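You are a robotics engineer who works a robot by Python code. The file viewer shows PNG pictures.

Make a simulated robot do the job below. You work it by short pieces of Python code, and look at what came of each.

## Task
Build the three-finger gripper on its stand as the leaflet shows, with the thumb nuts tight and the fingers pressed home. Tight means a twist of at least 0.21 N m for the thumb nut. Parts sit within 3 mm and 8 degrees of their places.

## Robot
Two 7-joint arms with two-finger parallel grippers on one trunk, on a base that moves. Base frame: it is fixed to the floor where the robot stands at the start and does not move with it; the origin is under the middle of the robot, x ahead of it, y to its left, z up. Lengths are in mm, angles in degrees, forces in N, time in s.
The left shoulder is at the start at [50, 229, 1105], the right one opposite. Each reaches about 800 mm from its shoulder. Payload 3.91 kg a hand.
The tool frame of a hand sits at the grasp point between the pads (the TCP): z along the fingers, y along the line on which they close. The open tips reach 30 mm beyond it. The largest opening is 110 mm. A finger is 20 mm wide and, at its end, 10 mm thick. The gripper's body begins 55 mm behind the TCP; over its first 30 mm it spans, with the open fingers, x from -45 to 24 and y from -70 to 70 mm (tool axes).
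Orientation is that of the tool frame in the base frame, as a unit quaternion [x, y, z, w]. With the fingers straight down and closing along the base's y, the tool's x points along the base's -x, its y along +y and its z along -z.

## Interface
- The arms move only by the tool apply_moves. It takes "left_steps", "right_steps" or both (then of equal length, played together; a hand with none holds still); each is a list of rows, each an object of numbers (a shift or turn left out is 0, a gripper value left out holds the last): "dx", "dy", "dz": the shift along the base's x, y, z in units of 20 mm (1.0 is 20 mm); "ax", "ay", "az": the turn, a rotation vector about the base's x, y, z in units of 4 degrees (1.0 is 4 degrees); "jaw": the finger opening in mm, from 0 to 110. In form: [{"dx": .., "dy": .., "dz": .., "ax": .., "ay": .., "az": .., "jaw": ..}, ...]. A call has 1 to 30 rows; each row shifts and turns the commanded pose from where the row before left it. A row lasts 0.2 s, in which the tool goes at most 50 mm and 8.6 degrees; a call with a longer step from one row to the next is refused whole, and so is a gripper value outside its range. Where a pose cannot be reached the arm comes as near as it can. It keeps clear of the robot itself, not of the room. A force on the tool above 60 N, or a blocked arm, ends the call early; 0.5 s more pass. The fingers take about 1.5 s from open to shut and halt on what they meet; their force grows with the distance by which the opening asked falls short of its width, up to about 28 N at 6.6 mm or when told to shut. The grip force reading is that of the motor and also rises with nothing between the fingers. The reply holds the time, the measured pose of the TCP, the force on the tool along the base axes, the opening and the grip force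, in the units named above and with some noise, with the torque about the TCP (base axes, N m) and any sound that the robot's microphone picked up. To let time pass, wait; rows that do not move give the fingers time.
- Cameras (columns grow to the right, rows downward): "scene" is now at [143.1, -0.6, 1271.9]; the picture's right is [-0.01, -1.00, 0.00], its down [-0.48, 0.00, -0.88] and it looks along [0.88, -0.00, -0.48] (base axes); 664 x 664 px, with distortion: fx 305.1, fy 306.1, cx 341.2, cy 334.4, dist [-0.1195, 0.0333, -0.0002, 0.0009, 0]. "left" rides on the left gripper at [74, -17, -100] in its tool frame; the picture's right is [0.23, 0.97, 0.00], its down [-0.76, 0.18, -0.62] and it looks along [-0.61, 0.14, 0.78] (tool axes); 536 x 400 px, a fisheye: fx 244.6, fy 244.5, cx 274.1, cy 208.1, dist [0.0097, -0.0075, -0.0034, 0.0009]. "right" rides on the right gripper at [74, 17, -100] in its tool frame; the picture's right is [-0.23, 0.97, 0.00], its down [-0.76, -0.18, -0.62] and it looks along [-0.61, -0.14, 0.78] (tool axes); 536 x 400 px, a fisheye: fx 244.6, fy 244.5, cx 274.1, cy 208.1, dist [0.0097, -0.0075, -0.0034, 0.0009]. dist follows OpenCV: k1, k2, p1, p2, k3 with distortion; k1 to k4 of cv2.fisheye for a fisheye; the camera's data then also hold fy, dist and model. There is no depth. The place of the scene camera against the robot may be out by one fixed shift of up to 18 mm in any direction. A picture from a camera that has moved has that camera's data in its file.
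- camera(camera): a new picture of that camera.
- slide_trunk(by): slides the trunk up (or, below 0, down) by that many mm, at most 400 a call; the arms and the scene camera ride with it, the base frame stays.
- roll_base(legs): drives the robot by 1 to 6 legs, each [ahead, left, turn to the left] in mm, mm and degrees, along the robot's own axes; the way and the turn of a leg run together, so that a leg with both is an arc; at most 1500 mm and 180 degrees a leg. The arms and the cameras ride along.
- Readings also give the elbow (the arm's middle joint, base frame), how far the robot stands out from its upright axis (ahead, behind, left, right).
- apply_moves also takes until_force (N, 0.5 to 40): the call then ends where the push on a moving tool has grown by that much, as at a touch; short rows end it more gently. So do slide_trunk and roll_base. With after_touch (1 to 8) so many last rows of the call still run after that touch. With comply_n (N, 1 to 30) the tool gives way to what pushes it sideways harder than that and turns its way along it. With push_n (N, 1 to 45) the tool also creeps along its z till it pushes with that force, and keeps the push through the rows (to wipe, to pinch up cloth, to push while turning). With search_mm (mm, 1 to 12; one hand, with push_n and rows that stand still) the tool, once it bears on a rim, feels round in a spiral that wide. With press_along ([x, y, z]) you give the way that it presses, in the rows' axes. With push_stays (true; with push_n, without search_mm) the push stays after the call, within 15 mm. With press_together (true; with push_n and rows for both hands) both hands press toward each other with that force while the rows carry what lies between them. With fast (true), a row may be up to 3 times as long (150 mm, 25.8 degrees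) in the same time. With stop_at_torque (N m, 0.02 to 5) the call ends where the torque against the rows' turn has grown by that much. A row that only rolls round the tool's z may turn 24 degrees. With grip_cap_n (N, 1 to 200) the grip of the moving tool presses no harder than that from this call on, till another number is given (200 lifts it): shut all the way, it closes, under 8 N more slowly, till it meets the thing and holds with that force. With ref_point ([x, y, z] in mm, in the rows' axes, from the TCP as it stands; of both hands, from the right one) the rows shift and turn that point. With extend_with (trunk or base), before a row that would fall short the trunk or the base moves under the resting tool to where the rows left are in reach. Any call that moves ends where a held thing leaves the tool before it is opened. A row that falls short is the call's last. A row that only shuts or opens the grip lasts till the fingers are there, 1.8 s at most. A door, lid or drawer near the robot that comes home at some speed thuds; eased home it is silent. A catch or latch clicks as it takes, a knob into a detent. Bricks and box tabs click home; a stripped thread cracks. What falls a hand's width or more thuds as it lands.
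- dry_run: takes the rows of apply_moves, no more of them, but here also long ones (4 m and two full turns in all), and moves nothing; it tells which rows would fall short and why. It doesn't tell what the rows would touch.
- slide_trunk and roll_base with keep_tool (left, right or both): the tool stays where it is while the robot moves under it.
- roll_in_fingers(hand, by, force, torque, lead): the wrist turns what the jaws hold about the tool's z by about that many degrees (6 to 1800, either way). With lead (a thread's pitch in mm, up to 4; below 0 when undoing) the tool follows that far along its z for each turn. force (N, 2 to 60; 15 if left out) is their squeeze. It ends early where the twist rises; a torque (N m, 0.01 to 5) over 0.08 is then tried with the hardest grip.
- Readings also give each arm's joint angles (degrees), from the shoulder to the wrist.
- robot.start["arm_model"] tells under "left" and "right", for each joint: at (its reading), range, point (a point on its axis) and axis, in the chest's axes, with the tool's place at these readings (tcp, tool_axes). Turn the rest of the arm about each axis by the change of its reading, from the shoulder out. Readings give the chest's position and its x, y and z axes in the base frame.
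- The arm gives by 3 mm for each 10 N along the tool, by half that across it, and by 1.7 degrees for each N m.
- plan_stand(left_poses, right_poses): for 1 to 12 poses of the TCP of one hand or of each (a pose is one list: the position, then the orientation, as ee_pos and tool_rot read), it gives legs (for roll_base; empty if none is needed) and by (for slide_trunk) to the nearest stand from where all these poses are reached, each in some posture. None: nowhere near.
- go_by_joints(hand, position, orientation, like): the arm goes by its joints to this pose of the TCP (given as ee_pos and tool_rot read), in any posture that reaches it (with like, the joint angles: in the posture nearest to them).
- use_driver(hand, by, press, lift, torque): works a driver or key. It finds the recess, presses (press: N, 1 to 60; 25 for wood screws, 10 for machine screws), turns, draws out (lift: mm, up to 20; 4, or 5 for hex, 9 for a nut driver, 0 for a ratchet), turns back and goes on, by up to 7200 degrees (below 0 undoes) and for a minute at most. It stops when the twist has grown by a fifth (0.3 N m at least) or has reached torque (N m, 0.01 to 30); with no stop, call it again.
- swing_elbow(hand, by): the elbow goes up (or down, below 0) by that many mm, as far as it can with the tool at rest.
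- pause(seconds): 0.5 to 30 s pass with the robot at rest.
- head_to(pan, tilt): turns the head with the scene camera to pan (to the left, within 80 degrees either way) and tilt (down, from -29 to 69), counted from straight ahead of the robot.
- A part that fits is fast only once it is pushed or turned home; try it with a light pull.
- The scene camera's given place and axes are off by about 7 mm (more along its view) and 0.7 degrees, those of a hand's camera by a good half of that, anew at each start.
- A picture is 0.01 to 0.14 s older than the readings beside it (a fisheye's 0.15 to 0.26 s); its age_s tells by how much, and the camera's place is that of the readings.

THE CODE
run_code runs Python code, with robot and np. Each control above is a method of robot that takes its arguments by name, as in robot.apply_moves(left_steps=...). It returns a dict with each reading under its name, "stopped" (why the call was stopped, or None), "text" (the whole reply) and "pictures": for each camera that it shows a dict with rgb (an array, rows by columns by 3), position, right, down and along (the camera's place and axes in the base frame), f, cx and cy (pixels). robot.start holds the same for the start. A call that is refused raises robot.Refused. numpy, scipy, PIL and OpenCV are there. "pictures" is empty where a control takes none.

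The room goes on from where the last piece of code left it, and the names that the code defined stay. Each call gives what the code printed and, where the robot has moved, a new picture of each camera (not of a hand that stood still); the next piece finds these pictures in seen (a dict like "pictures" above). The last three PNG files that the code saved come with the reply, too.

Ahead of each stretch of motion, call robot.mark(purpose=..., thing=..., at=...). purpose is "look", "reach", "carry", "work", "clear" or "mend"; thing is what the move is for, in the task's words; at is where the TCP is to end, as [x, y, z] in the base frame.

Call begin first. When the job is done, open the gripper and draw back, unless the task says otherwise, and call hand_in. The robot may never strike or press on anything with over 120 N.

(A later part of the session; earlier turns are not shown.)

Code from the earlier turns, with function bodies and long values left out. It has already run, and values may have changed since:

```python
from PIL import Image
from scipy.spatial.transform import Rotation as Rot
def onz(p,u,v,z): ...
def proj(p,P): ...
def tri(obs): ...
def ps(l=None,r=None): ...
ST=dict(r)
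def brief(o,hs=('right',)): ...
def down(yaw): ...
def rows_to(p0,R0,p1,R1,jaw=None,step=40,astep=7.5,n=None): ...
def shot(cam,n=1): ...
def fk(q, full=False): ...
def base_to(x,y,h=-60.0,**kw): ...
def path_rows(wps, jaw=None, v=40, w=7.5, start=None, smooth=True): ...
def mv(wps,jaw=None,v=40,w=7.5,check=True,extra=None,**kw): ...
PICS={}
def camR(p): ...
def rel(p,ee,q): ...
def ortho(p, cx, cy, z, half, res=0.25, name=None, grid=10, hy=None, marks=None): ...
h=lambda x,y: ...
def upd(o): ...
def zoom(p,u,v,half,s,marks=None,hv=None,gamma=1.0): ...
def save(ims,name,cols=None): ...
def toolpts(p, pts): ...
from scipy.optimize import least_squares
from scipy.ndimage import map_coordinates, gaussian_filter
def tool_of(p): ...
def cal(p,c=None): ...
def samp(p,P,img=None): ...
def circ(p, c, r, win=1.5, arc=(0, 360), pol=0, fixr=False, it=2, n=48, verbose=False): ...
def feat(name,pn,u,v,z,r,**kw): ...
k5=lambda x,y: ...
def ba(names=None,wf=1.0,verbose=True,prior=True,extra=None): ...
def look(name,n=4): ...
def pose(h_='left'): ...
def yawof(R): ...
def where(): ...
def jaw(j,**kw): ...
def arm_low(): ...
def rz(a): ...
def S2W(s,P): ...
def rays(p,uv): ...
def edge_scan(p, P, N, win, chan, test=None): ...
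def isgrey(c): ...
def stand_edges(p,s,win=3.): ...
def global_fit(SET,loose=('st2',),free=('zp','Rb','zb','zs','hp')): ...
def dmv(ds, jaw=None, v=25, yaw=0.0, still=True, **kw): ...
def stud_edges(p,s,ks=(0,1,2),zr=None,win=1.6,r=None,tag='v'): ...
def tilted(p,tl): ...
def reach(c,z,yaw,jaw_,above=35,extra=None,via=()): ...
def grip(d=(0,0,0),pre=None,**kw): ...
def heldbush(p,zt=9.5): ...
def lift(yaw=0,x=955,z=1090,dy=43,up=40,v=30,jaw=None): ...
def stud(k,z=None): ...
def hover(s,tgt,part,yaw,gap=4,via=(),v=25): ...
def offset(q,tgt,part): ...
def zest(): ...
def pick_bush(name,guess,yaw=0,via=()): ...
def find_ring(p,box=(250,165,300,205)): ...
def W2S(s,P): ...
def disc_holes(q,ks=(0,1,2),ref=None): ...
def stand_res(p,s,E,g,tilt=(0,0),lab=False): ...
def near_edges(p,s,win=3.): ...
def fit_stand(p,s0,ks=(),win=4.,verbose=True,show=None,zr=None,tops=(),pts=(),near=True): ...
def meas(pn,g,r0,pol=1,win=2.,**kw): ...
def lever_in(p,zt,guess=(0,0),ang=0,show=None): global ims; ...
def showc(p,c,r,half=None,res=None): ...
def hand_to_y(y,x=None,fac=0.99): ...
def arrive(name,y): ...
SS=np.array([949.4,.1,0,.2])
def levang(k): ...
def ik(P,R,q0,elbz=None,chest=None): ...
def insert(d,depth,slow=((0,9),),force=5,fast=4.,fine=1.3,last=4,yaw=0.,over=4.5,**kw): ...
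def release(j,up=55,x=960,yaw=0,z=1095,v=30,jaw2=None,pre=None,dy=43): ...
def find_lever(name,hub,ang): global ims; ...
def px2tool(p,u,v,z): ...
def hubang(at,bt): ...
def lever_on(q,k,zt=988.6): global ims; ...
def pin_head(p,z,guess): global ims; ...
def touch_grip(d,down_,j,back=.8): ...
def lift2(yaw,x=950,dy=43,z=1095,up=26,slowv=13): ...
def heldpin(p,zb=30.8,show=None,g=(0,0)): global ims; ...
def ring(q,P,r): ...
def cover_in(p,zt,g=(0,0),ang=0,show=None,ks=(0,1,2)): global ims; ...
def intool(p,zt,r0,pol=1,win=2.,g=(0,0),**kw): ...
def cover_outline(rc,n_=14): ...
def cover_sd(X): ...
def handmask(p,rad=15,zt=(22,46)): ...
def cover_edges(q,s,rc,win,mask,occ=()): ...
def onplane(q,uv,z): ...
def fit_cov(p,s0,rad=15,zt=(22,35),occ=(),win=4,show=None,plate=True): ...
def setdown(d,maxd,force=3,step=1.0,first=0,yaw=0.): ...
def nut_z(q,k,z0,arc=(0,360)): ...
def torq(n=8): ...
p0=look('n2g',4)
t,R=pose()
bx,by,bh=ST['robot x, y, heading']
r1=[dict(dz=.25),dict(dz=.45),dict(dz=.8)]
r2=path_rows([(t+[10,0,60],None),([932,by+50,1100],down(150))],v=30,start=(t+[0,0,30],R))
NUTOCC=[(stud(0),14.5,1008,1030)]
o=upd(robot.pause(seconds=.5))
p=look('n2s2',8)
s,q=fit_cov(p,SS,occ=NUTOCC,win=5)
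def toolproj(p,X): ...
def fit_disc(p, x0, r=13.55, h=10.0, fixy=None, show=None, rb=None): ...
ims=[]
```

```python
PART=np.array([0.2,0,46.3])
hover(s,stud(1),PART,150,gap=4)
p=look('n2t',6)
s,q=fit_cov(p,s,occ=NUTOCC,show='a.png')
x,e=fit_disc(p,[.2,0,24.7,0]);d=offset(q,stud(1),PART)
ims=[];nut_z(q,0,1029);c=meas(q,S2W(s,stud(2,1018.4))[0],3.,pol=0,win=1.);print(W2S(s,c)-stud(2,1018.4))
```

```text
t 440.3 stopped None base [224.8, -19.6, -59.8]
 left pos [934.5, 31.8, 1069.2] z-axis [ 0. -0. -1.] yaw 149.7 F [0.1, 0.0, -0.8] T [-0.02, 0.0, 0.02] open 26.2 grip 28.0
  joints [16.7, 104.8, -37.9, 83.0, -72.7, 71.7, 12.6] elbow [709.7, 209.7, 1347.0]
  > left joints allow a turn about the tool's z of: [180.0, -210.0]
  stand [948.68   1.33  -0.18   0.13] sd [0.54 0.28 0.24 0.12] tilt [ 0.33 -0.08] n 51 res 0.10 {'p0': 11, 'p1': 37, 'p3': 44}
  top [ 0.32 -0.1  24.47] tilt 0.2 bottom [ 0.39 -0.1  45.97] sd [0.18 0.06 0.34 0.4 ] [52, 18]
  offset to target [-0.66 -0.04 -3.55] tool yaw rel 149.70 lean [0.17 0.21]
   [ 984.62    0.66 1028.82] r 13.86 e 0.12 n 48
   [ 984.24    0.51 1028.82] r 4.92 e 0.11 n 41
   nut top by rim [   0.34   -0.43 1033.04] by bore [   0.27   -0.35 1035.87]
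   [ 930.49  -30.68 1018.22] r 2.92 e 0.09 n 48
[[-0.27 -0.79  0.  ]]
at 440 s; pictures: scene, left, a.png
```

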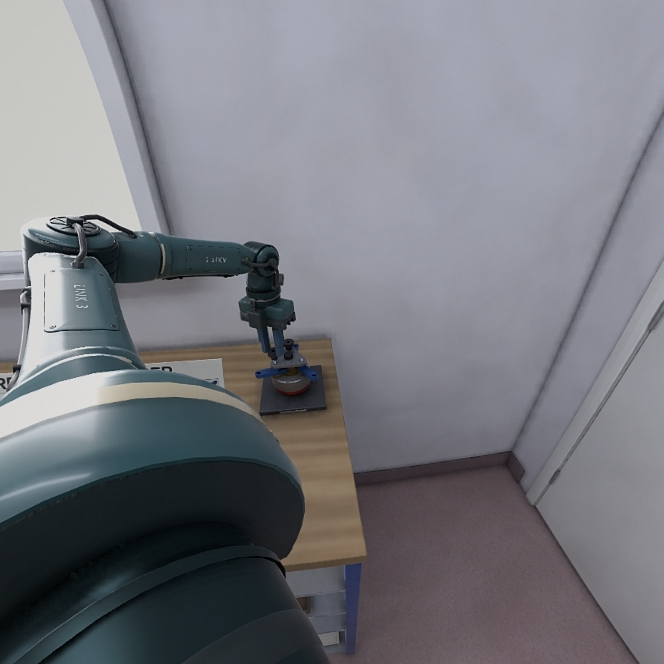

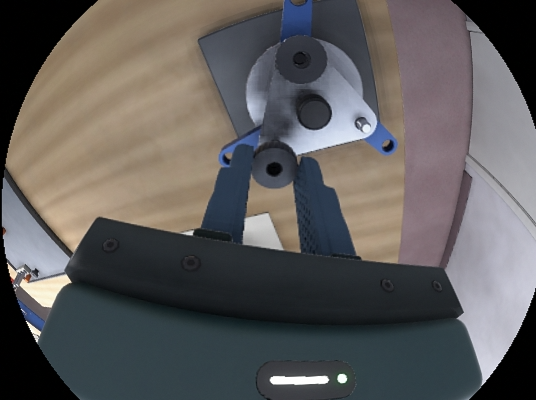

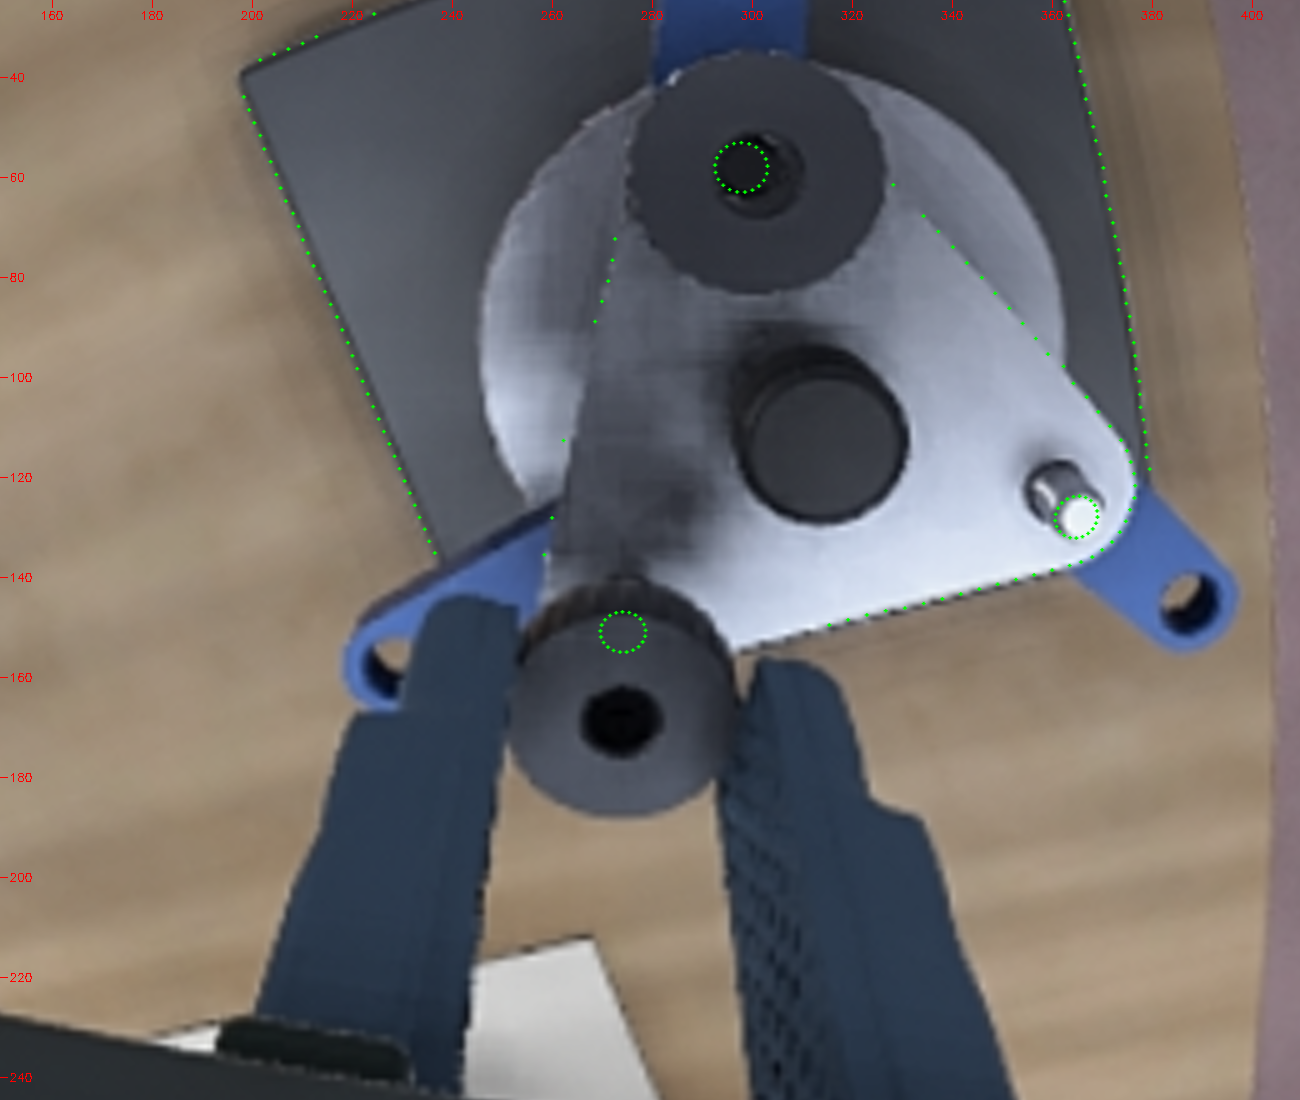

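```python
COFF=np.array([0.,.55,.25])
s,q=fit_cov(p,s,occ=NUTOCC);d=offset(q,stud(1),PART)
c=meas(q,S2W(s,stud(2,1018.4))[0],3.,pol=0,win=1.);print(W2S(s,c)-stud(2,1018.4))
c=meas(q,S2W(s,stud(0,1029))[0],13.7,pol=0,win=1.2);print(W2S(s,c)-stud(0,1029))
assert np.hypot(d[0]+.85,d[1]+.7)<.6
setdown(d,14,force=4,step=1.1)
o=upd(robot.pause(seconds=.5));print(o['left_mean force'],o['left_torque'])
p=look('n2u',5)
s,q=fit_cov(p,s,occ=NUTOCC)
x,e=fit_disc(p,[.2,0,24.5,0]);d=offset(q,stud(1),[x[0],0,x[2]+21.6])
```

```text
stand [948.48  -0.39   0.09   0.1 ] sd [0.52 0.26 0.24 0.12] tilt [-0.02 -0.08] n 49 res 0.10 {'p0': 10, 'p1': 37, 'p3': 43}
  offset to target [-0.83 -0.87 -3.16] tool yaw rel 149.73 lean [ 0.16 -0.14]
   [ 930.47  -31.58 1018.49] r 2.92 e 0.09 n 48
[[-0.07  0.02  0.  ]]
   [ 984.63   -0.18 1029.09] r 13.84 e 0.13 n 48
[[0.15 0.14 0.  ]]
t 443.1 stopped stopped in row 12 (left hand): the force on the tool changed by as much as was asked; the commanded pose now lies on the row's line, as far along as the tool got base [226.0, -19.9, -59.5]
 left pos [931.0, 31.7, 1061.2] z-axis [ 0. -0. -1.] yaw 149.7 F [-0.2, -1.8, 0.5] T [0.0, -0.02, 0.01] open 26.2 grip 27.8
  joints [16.4, 104.4, -38.7, 83.2, -72.8, 70.6, 12.8] elbow [710.4, 212.7, 1345.9]
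  > left joints allow a turn about the tool's z of: [180.0, -210.0]
  > stopped in row 12 (left hand): the force on the tool changed by as much as was asked; the commanded pose now lies on the row's line, as far along as the tool got
[-0.31, -2.8, -0.04] [-0.07, -0.03, 0.0]
  stand [948.63   0.54  -0.75   0.24] sd [0.45 0.24 0.22 0.12] tilt [-0.1  -0.08] n 49 res 0.08 {'p0': 11, 'p1': 37, 'p3': 41}
  top [ 0.13  0.01 25.35] tilt -0.8 bottom [-0.18  0.01 46.85] sd [0.21 0.05 0.39 0.47] [51, 14]
  offset to target [-0.06 -0.04  5.61] tool yaw rel 149.61 lean [ 0.18 -0.2 ]
at 444 s; pictures: scene, left
```

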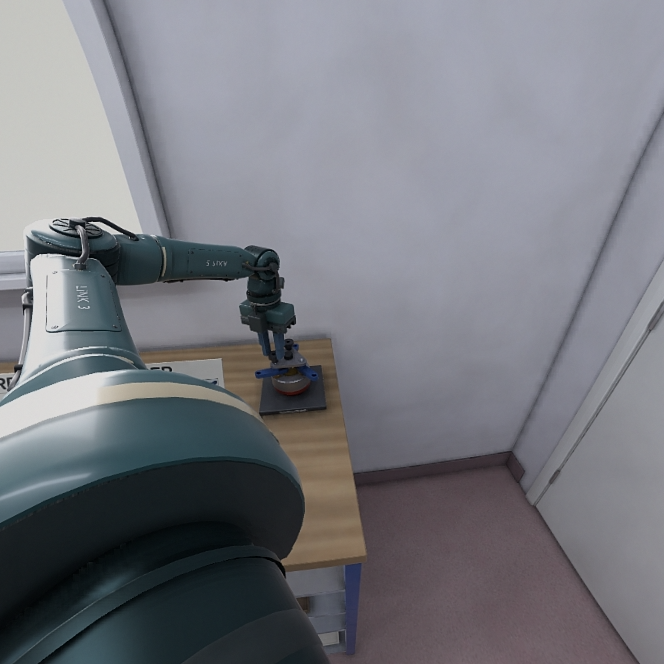

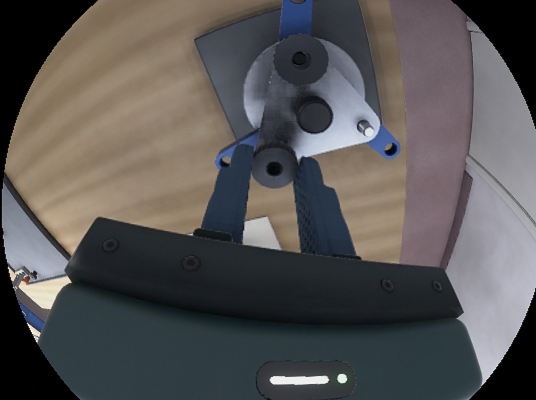

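```python
robot.mark(purpose='work',thing='thumb nut',at=[931,31,1053])
o=upd(robot.roll_in_fingers(hand='left',by=1800,force=15,torque=0.3,lead=1.75));brief(o,('left',));RO=o
o=upd(robot.pause(seconds=.5))
p=look('n2w',5)
NUTOCC=[(stud(0),14.5,1008,1030),(stud(1),14.5,1008,1030)]
s,q=fit_cov(p,s,occ=NUTOCC,show='a.png');d=offset(q,stud(1),[0,0,30])
ims=[];nut_z(q,1,1030.)
```

```text
t 510.4 stopped None base [226.0, -19.8, -59.5]
 left pos [931.4, 30.9, 1055.6] z-axis [-0.01 -0.01 -1.  ] yaw -10.2 F [0.3, -0.5, 0.6] T [0.02, 0.01, 0.02] open 41.7 grip 0.0
  joints [19.7, 103.2, -41.1, 82.9, -73.6, 71.0, -147.5] elbow [710.8, 213.6, 1336.2]
  > fingers rolled: 1240.0
  > strokes: 8
  stand [948.1    0.99   1.18   0.16] sd [0.29 0.45 0.4  0.15] tilt [-0.05 -0.01] n 22 res 0.12 {'p0': 17, 'p1': 24, 'p3': 15}
  offset to target [-0.1  -0.08 -6.8 ] tool yaw rel -10.38 lean [-0.14 -0.62]
   [ 930.37   32.28 1031.18] r 13.66 e 0.15 n 43
   [ 930.14   32.47 1031.18] r 4.18 e 0.20 n 47
   nut top by rim [  -0.      0.16 1030.62] by bore [  -0.01    0.36 1030.23]
at 511 s; pictures: scene, left, a.png
```

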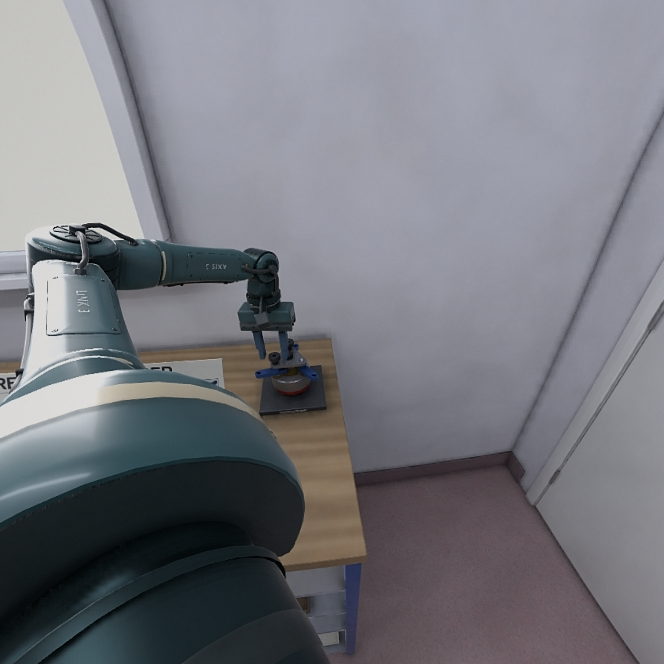

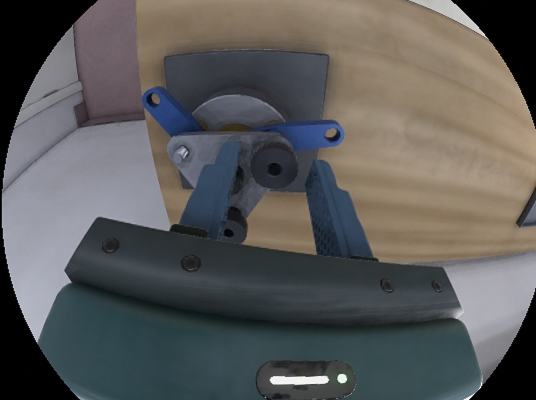

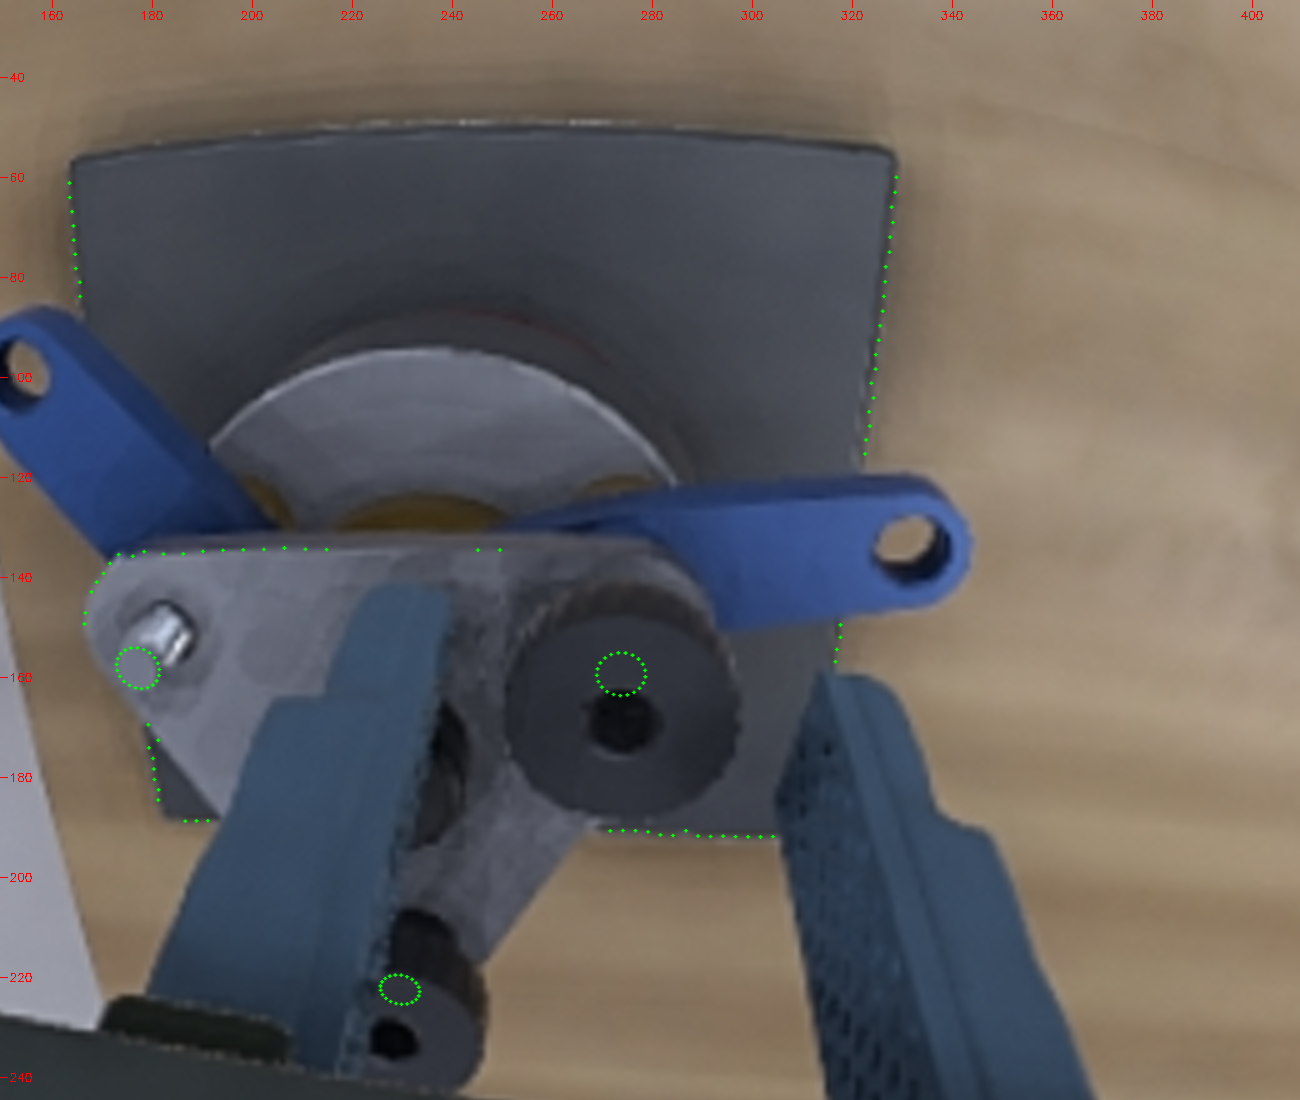

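```python
o=upd(robot.roll_in_fingers(hand='left',by=540,force=15,torque=0.3,lead=2.0));brief(o,('left',));RO=o
o=upd(robot.pause(seconds=.5))
p=look('n2x',5)
s,q=fit_cov(p,s,occ=NUTOCC,show='a.png');d=offset(q,stud(1),[0,0,30])
ims=[];nut_z(q,1,1029.)
```

```text
t 549.2 stopped None base [226.0, -19.8, -59.5]
 left pos [931.2, 31.0, 1053.8] z-axis [-0.   -0.01 -1.  ] yaw -10.2 F [0.0, 0.0, 0.0] T [0.01, 0.02, -0.03] open 41.0 grip 0.0
  joints [18.5, 103.2, -40.5, 83.0, -73.6, 70.6, -147.2] elbow [709.6, 213.6, 1338.3]
  > fingers rolled: 540.0
  > strokes: 4
  stand [948.94  -0.01   0.88   0.04] sd [0.32 0.43 0.4  0.17] tilt [0.02 0.  ] n 20 res 0.09 {'p0': 18, 'p1': 23, 'p3': 15}
  offset to target [-0.23 -0.01 -5.13] tool yaw rel -10.21 lean [-0.13 -0.4 ]
   [ 931.53   31.25 1029.88] r 13.65 e 0.14 n 46
   [ 931.34   31.71 1029.88] r 4.47 e 0.13 n 48
   nut top by rim [  -0.      0.07 1030.06] by bore [  -0.03    0.53 1029.78]
at 550 s; pictures: scene, a.png
```

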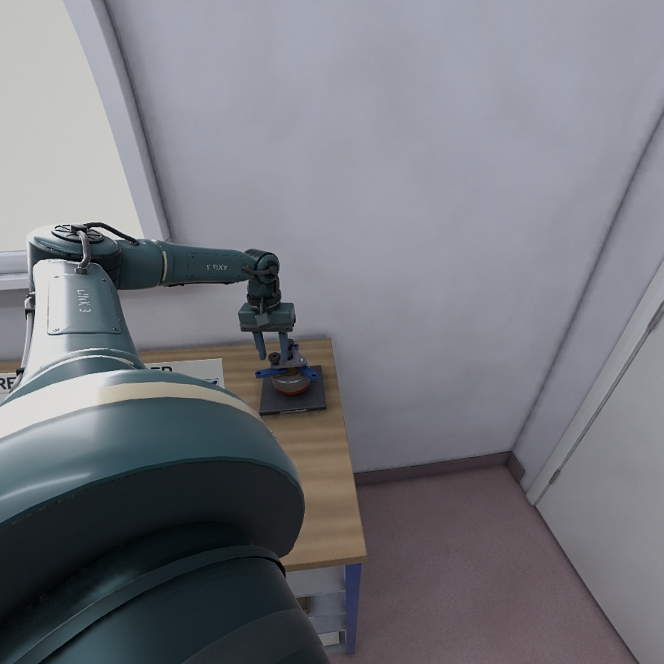

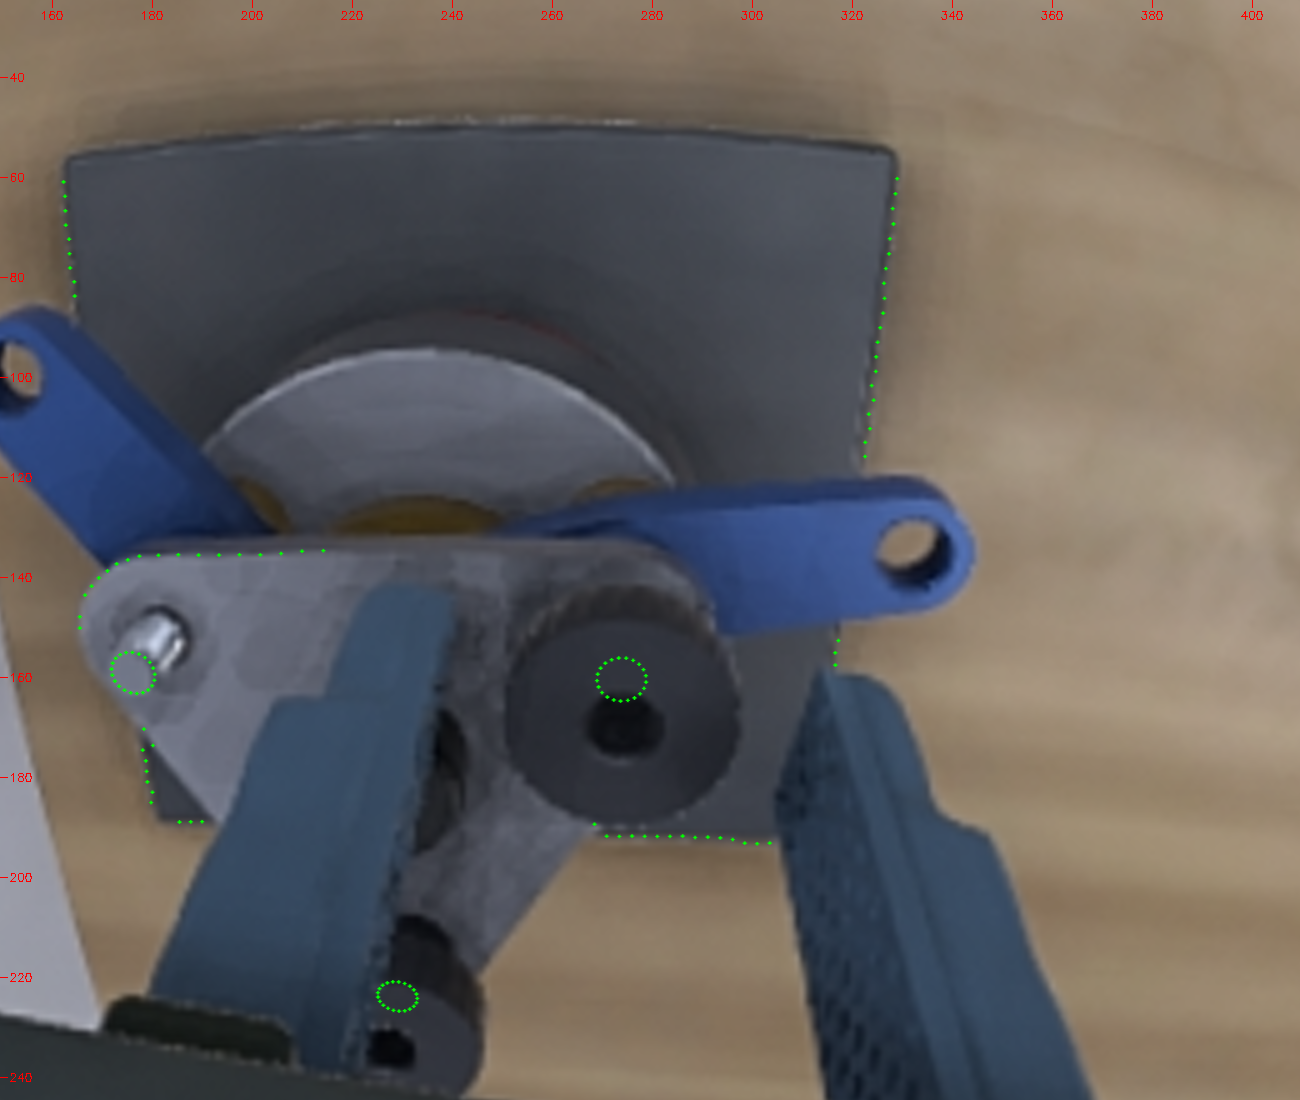

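```python
print({k:v for k,v in RO.items() if k not in('text','pictures') and not k.startswith(('left','right'))})
o=upd(robot.apply_moves(left_steps=[dict(dx=-.01,dz=-.04,jaw=32.),dict(jaw=0.),dict(az=-.5),dict(az=-.5),dict(az=-.5),dict(az=-.5)]));brief(o,('left',))
```

```text
{'stopped': None, 't': 549.2, 'trunk travel left (down, up)': [-497.0, 6.0], 'robot x, y, heading': [226.0, -19.8, -59.5], 'stands out': [373.0, 295.0, 687.0, 576.0], 'chest position': [228.1, -18.8, 1278.1], 'chest axes': [[0.5078, -0.8615, 0.0], [0.8615, 0.5078, 0.0], [0.0, 0.0, 1.0]], 'head pan, tilt': [52.0, 32.9], 'fingers rolled': 540.0, 'strokes': 4}
t 551.7 stopped None base [226.0, -19.8, -59.5]
 left pos [931.2, 32.0, 1052.8] z-axis [-0.   -0.01 -1.  ] yaw -18.1 F [0.8, 0.2, 0.9] T [0.02, -0.01, 0.08] open 26.6 grip 27.4
  joints [19.1, 103.3, -41.2, 83.1, -73.6, 70.2, -155.2] elbow [709.6, 213.6, 1338.3]
  > left joints allow a turn about the tool's z of: [10.0, -360.0]
at 552 s; pictures: scene, left
```

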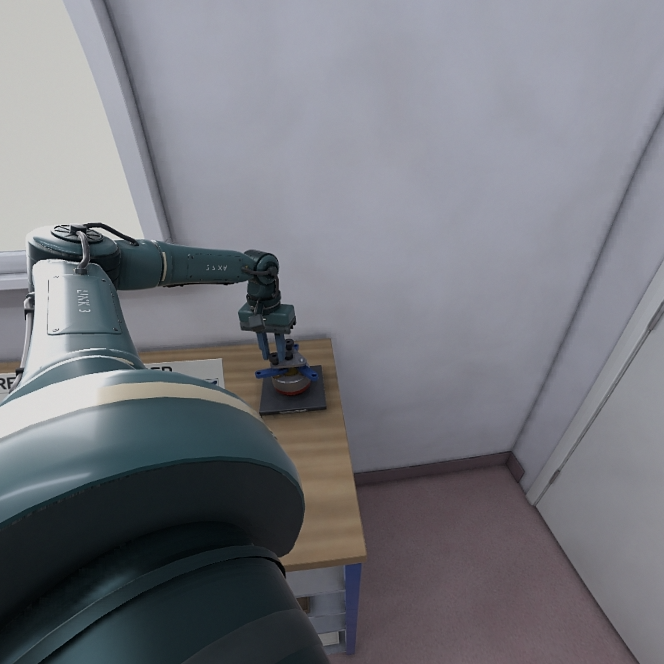

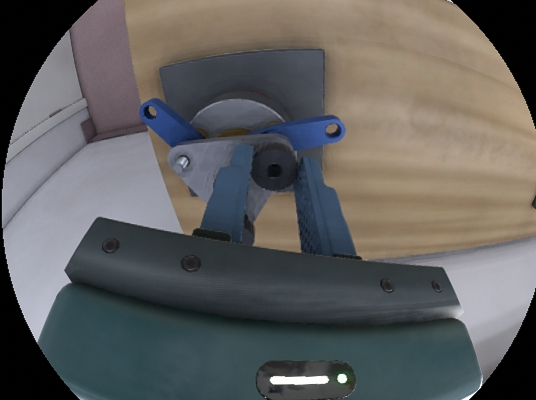

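```python
o=upd(robot.pause(seconds=.5));print(o['left_torque'],o['left_mean force'])
p=look('n2y',6)
s,q=fit_cov(p,s,occ=NUTOCC);d=offset(q,stud(1),[0,0,30])
x,e=fit_disc(p,[0,0,23,0])
ims=[];nut_z(q,1,1029.)
save([zoom(PICS[n],274,165,40,8,gamma=.55) for n in ('n2w','n2x','n2y')],'a.png')
```

```text
[-0.03, -0.08, 0.06] [1.41, -0.07, 2.16]
  stand [949.08   0.01  -1.57   0.05] sd [0.34 0.49 0.49 0.18] tilt [ 0.01 -0.03] n 16 res 0.11 {'p0': 9, 'p1': 29, 'p3': 13}
  offset to target [ 0.05 -0.13 -3.89] tool yaw rel -18.12 lean [ 0.03 -0.62]
  top [-0.26  0.05 22.57] tilt 0.1 bottom [-0.22  0.05 44.07] sd [0.19 0.05 0.34 0.38] [46, 17]
   [ 931.7    31.22 1027.43] r 13.68 e 0.16 n 38
   [ 931.47   31.5  1027.43] r 4.24 e 0.11 n 47
   nut top by rim [   0.01    0.12 1030.08] by bore [   0.04    0.36 1029.66]
at 552 s; pictures: scene, a.png
```

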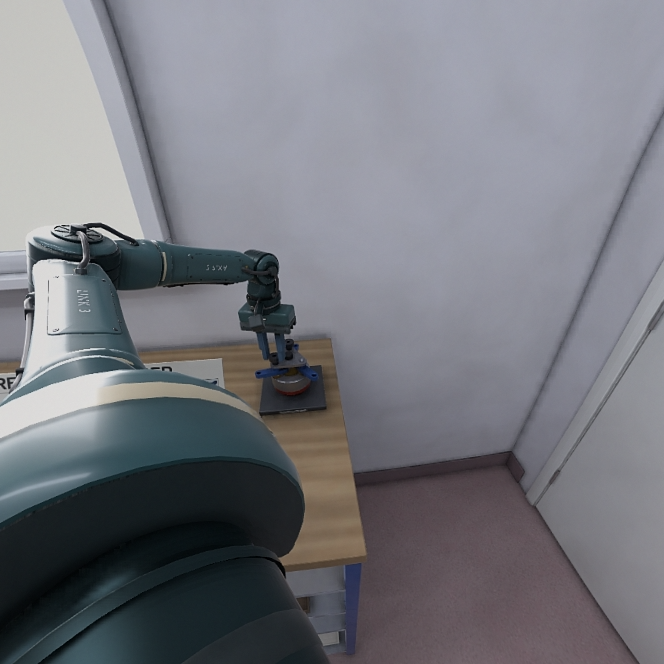

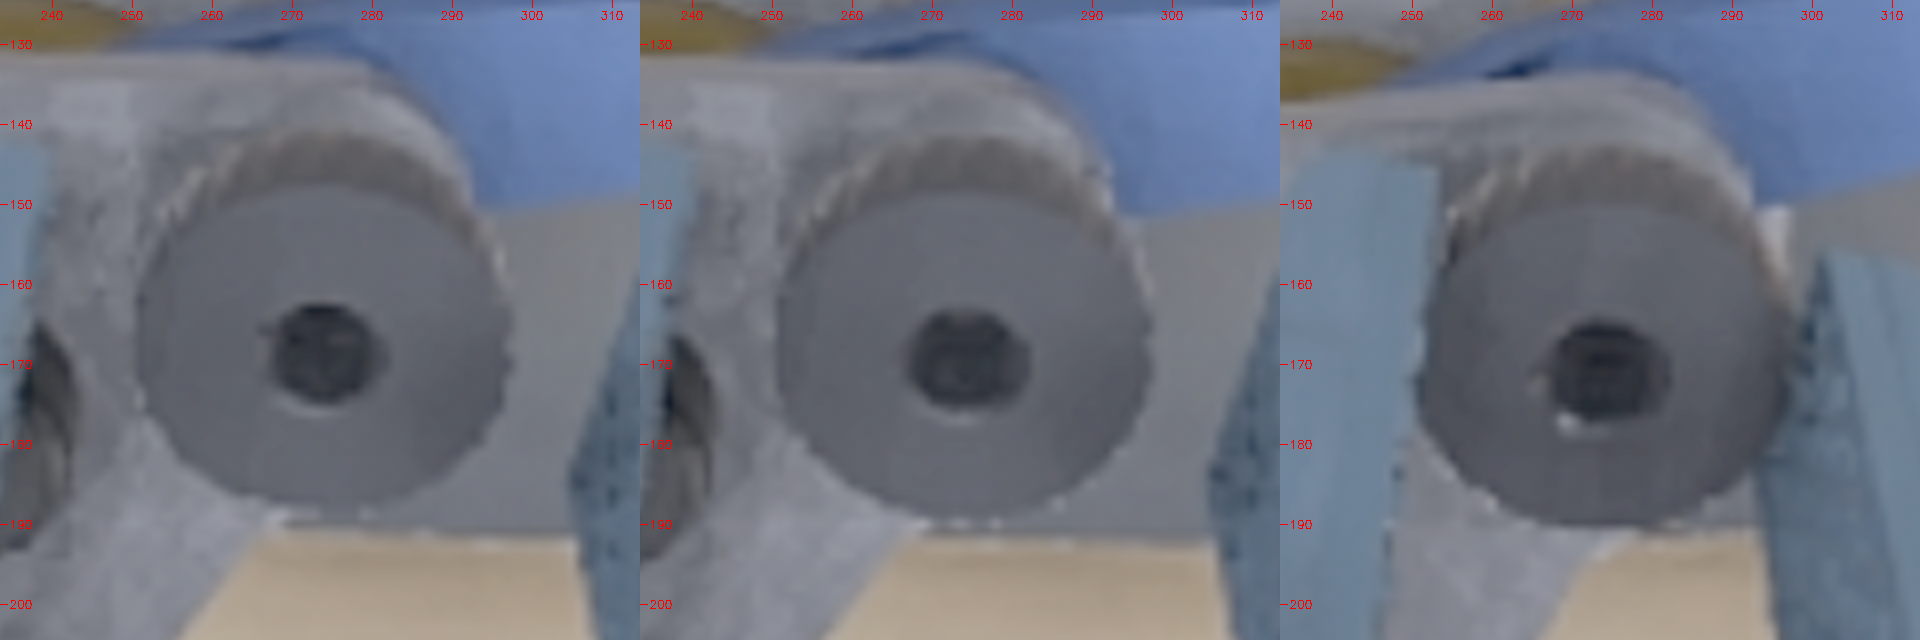

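```python
o=upd(robot.roll_in_fingers(hand='left',by=540,force=30,torque=0.3,lead=0.6));brief(o,('left',));RO=o
o=upd(robot.pause(seconds=.5))
p=look('n2z',5)
s,q=fit_cov(p,s,occ=NUTOCC,show='a.png');d=offset(q,stud(1),[0,0,30])
ims=[];nut_z(q,1,1029.)
```

```text
t 573.0 stopped the twist at the wrist rose to the torque asked for base [226.0, -19.8, -59.5]
 left pos [931.3, 31.8, 1053.2] z-axis [-0.01 -0.01 -1.  ] yaw 171.0 F [0.0, -0.2, 0.3] T [0.01, 0.02, 0.02] open 41.5 grip 0.0
  joints [1.4, 109.1, -32.9, 82.3, -63.3, 63.9, 30.3] elbow [714.2, 191.9, 1370.7]
  > fingers rolled: 37.0
  > strokes: 2
  > stopped: the twist at the wrist rose to the torque asked for
  stand [950.74   1.5   -0.51   0.07] sd [0.46 0.25 0.21 0.14] tilt [ 0.3  -0.53] n 41 res 0.09 {'p0': 20, 'p1': 39, 'p3': 33}
  offset to target [ 1.8   0.61 -3.44] tool yaw rel 170.91 lean [-0.27 -0.24]
   [ 932.06   31.91 1028.49] r 13.60 e 0.14 n 45
   [ 931.94   31.95 1028.49] r 4.82 e 0.09 n 45
   nut top by rim [   0.06   -0.69 1030.2 ] by bore [   0.05   -0.63 1030.39]
at 574 s; pictures: scene, left, a.png
```

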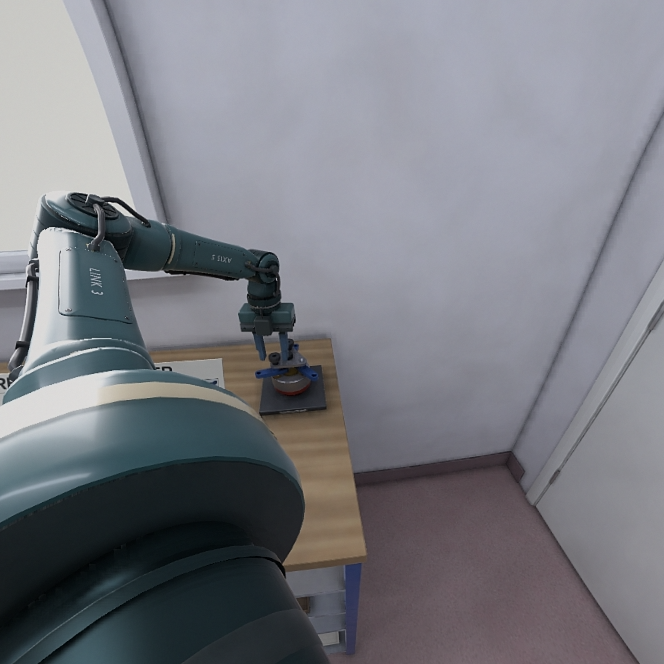

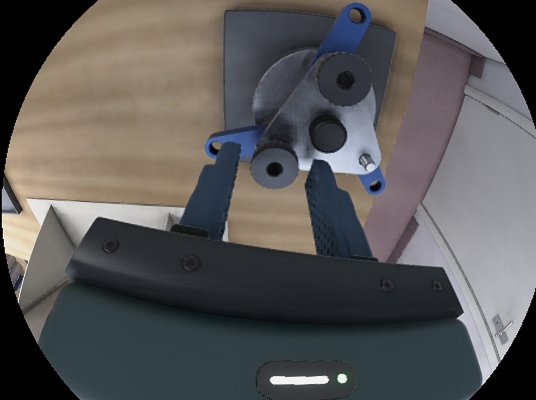

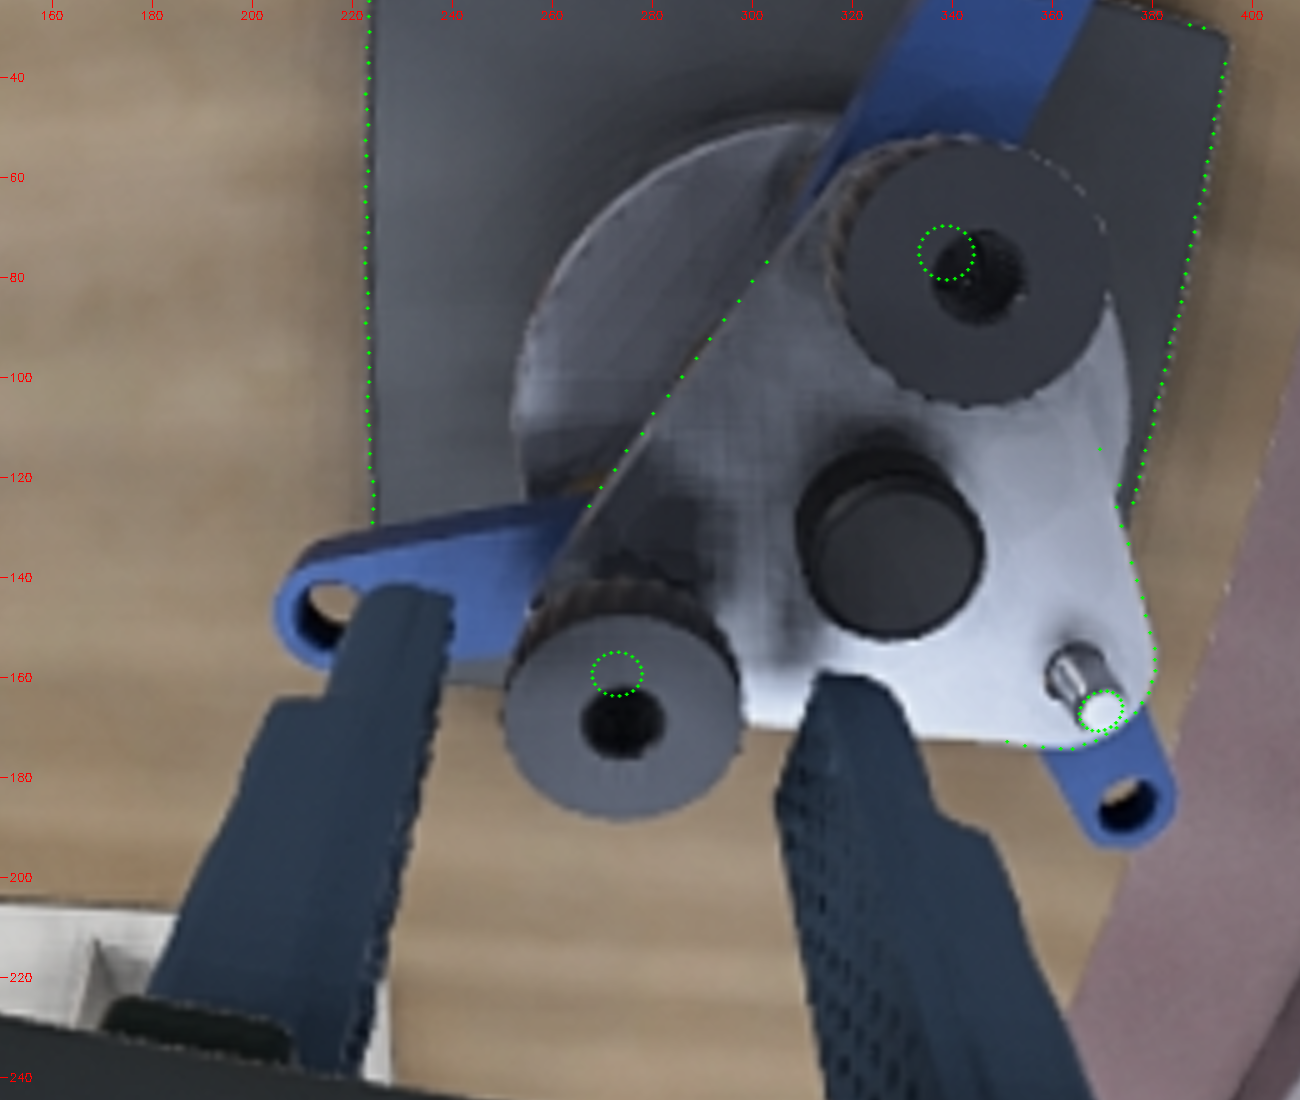

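```python
o=upd(robot.apply_moves(left_steps=[dict(jaw=0.),dict(az=-.6),dict(az=-.6),dict(az=-.6),dict(az=-.6)]));brief(o,('left',))
```

```text
t 575.2 stopped None base [226.0, -19.8, -59.5]
 left pos [931.2, 31.9, 1053.1] z-axis [-0.01 -0.   -1.  ] yaw 162.2 F [1.3, -0.9, -0.4] T [-0.03, -0.03, 0.36] open 26.6 grip 28.0
  joints [2.4, 108.6, -33.1, 82.5, -64.3, 64.6, 22.1] elbow [712.5, 195.4, 1363.9]
  > left joints allow a turn about the tool's z of: [190.0, -200.0]
at 575 s; pictures: scene, left
```

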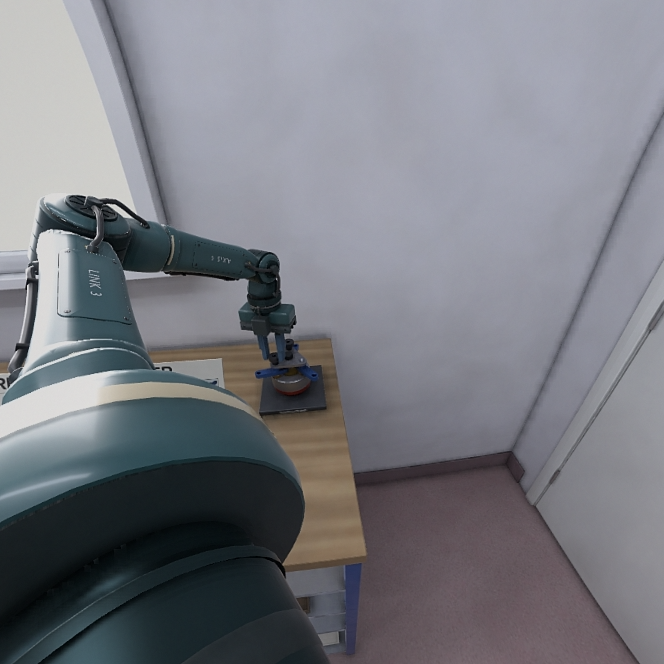

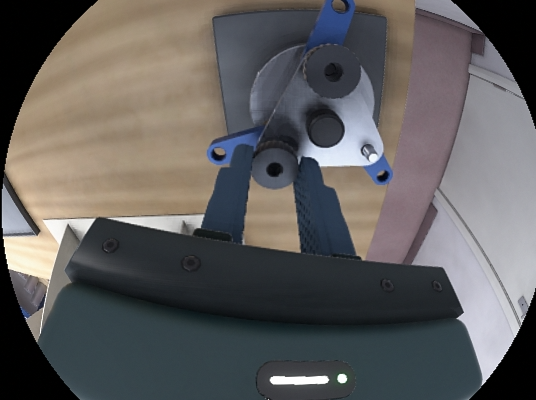

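```python
robot.mark(purpose='clear',thing='thumb nut',at=[932,25,1100])
release(36,up=16,x=918,yaw=160,z=1098,jaw2=42,dy=48)
robot.mark(purpose='reach',thing='thumb nut',at=[784,847,950])
hand_to_y(835,x=205)
robot.pause(seconds=.5)
p=look('n1a',5)
ims=[]
cb=meas(p,[784,846.6,927.4],4.4,pol=1,win=3)
Image.fromarray(zoom(p,250,170,170,4,hv=120,marks=proj(p,[cb]))).save('a.png')
```

```text
t 576.8 stopped None base [226.0, -19.8, -59.5]
 left pos [931.0, 27.0, 1097.8] z-axis [ 0. -0. -1.] yaw 159.9 F [-0.2, 0.8, 0.3] T [0.0, -0.03, 0.0] open 42.5 grip 0.1
  joints [4.9, 112.9, -31.8, 83.4, -62.3, 68.7, 19.9] elbow [705.6, 196.2, 1387.7]
  > left joints allow a turn about the tool's z of: [190.0, -190.0]
  arm centre line to leaflet top edge 194 shoulder [ 450.87   54.41 1278.08] elbow [ 704.23  195.15 1390.01] wrist [ 932.1    26.65 1289.53]
t 581.0 stopped None base [215.4, 779.3, -59.7]
 left pos [916.4, 828.1, 1096.6] z-axis [-0. -0. -1.] yaw 159.9 F [-0.7, 0.2, -0.2] T [0.02, -0.01, -0.02] open 42.5 grip 0.0
  joints [4.9, 112.9, -31.8, 83.4, -62.3, 68.6, 19.9] elbow [688.3, 993.4, 1389.2]
   [786.28 848.03 927.4 ] r 4.03 e 0.12 n 48
at 581 s; pictures: scene, right, left, a.png
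```

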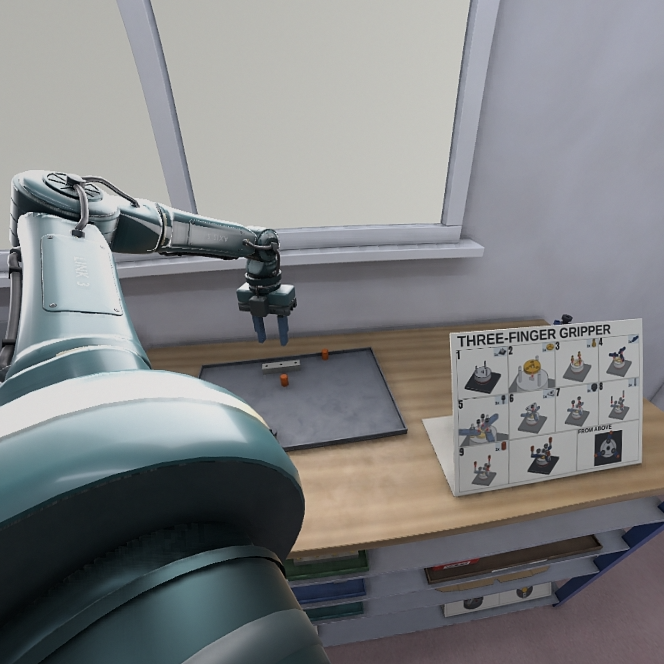

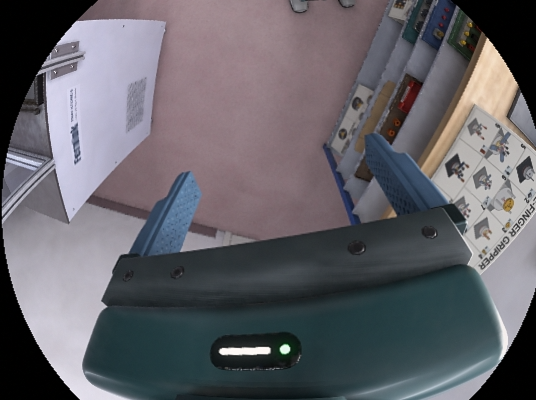

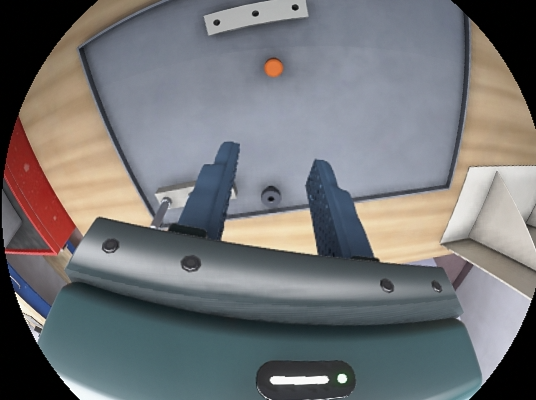

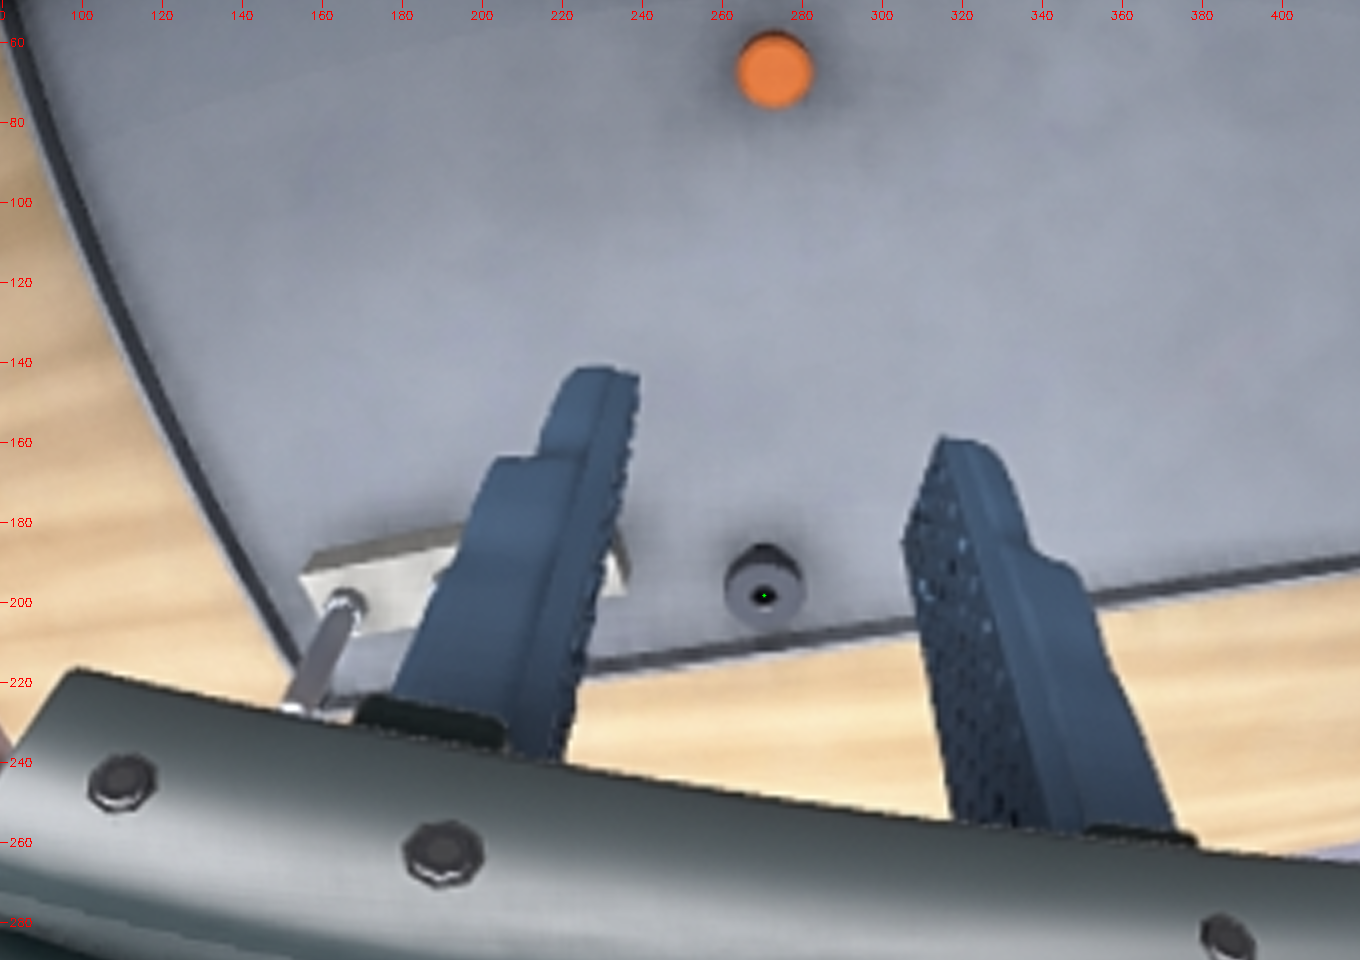

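```python
reach([785,847.3],952.5,160,40,via=[([815,843,1035],down(160))])
p=look('n1b',5)
ims=[]
cb2=meas(p,[785,847.3,927.4],4.4,pol=1,win=2.5)
cr2=meas(p,cb2,13.55,pol=0,win=1.2)
v=p['Rt'].T@(cr2-p['t']);print('TCP',p['t'],ST['left_ee_pos'],'in tool',v)
x,e=fit_disc(p,[*v,0],fixy=v[1])
Image.fromarray(zoom(p,220,170,140,5,hv=100)).save('a.png')
```

```text
t 583.5 stopped None base [213.5, 782.0, -59.7]
 left pos [782.2, 848.0, 953.4] z-axis [ 0. -0. -1.] yaw 159.9 F [0.6, 0.5, 0.4] T [-0.01, 0.01, -0.02] open 40.3 grip 0.1
  joints [2.0, 113.7, -54.2, 112.5, -80.6, 34.8, 44.4] elbow [685.6, 995.5, 1388.3]
  > left joints allow a turn about the tool's z of: [210.0, -240.0]
   [785.58 846.76 927.4 ] r 4.23 e 0.10 n 46
   [785.06 846.92 927.4 ] r 13.54 e 0.21 n 47
TCP [781.07 847.73 951.2 ] [782.2, 848.0, 953.4] in tool [ 4.02 -0.64 23.8 ]
  top [ 4.05 -0.56 23.74] tilt -0.6 bottom [ 3.84 -0.56 45.23] sd [0.17 0.05 0.36 0.41] [52, 18]
at 584 s; pictures: scene, left, a.png
```

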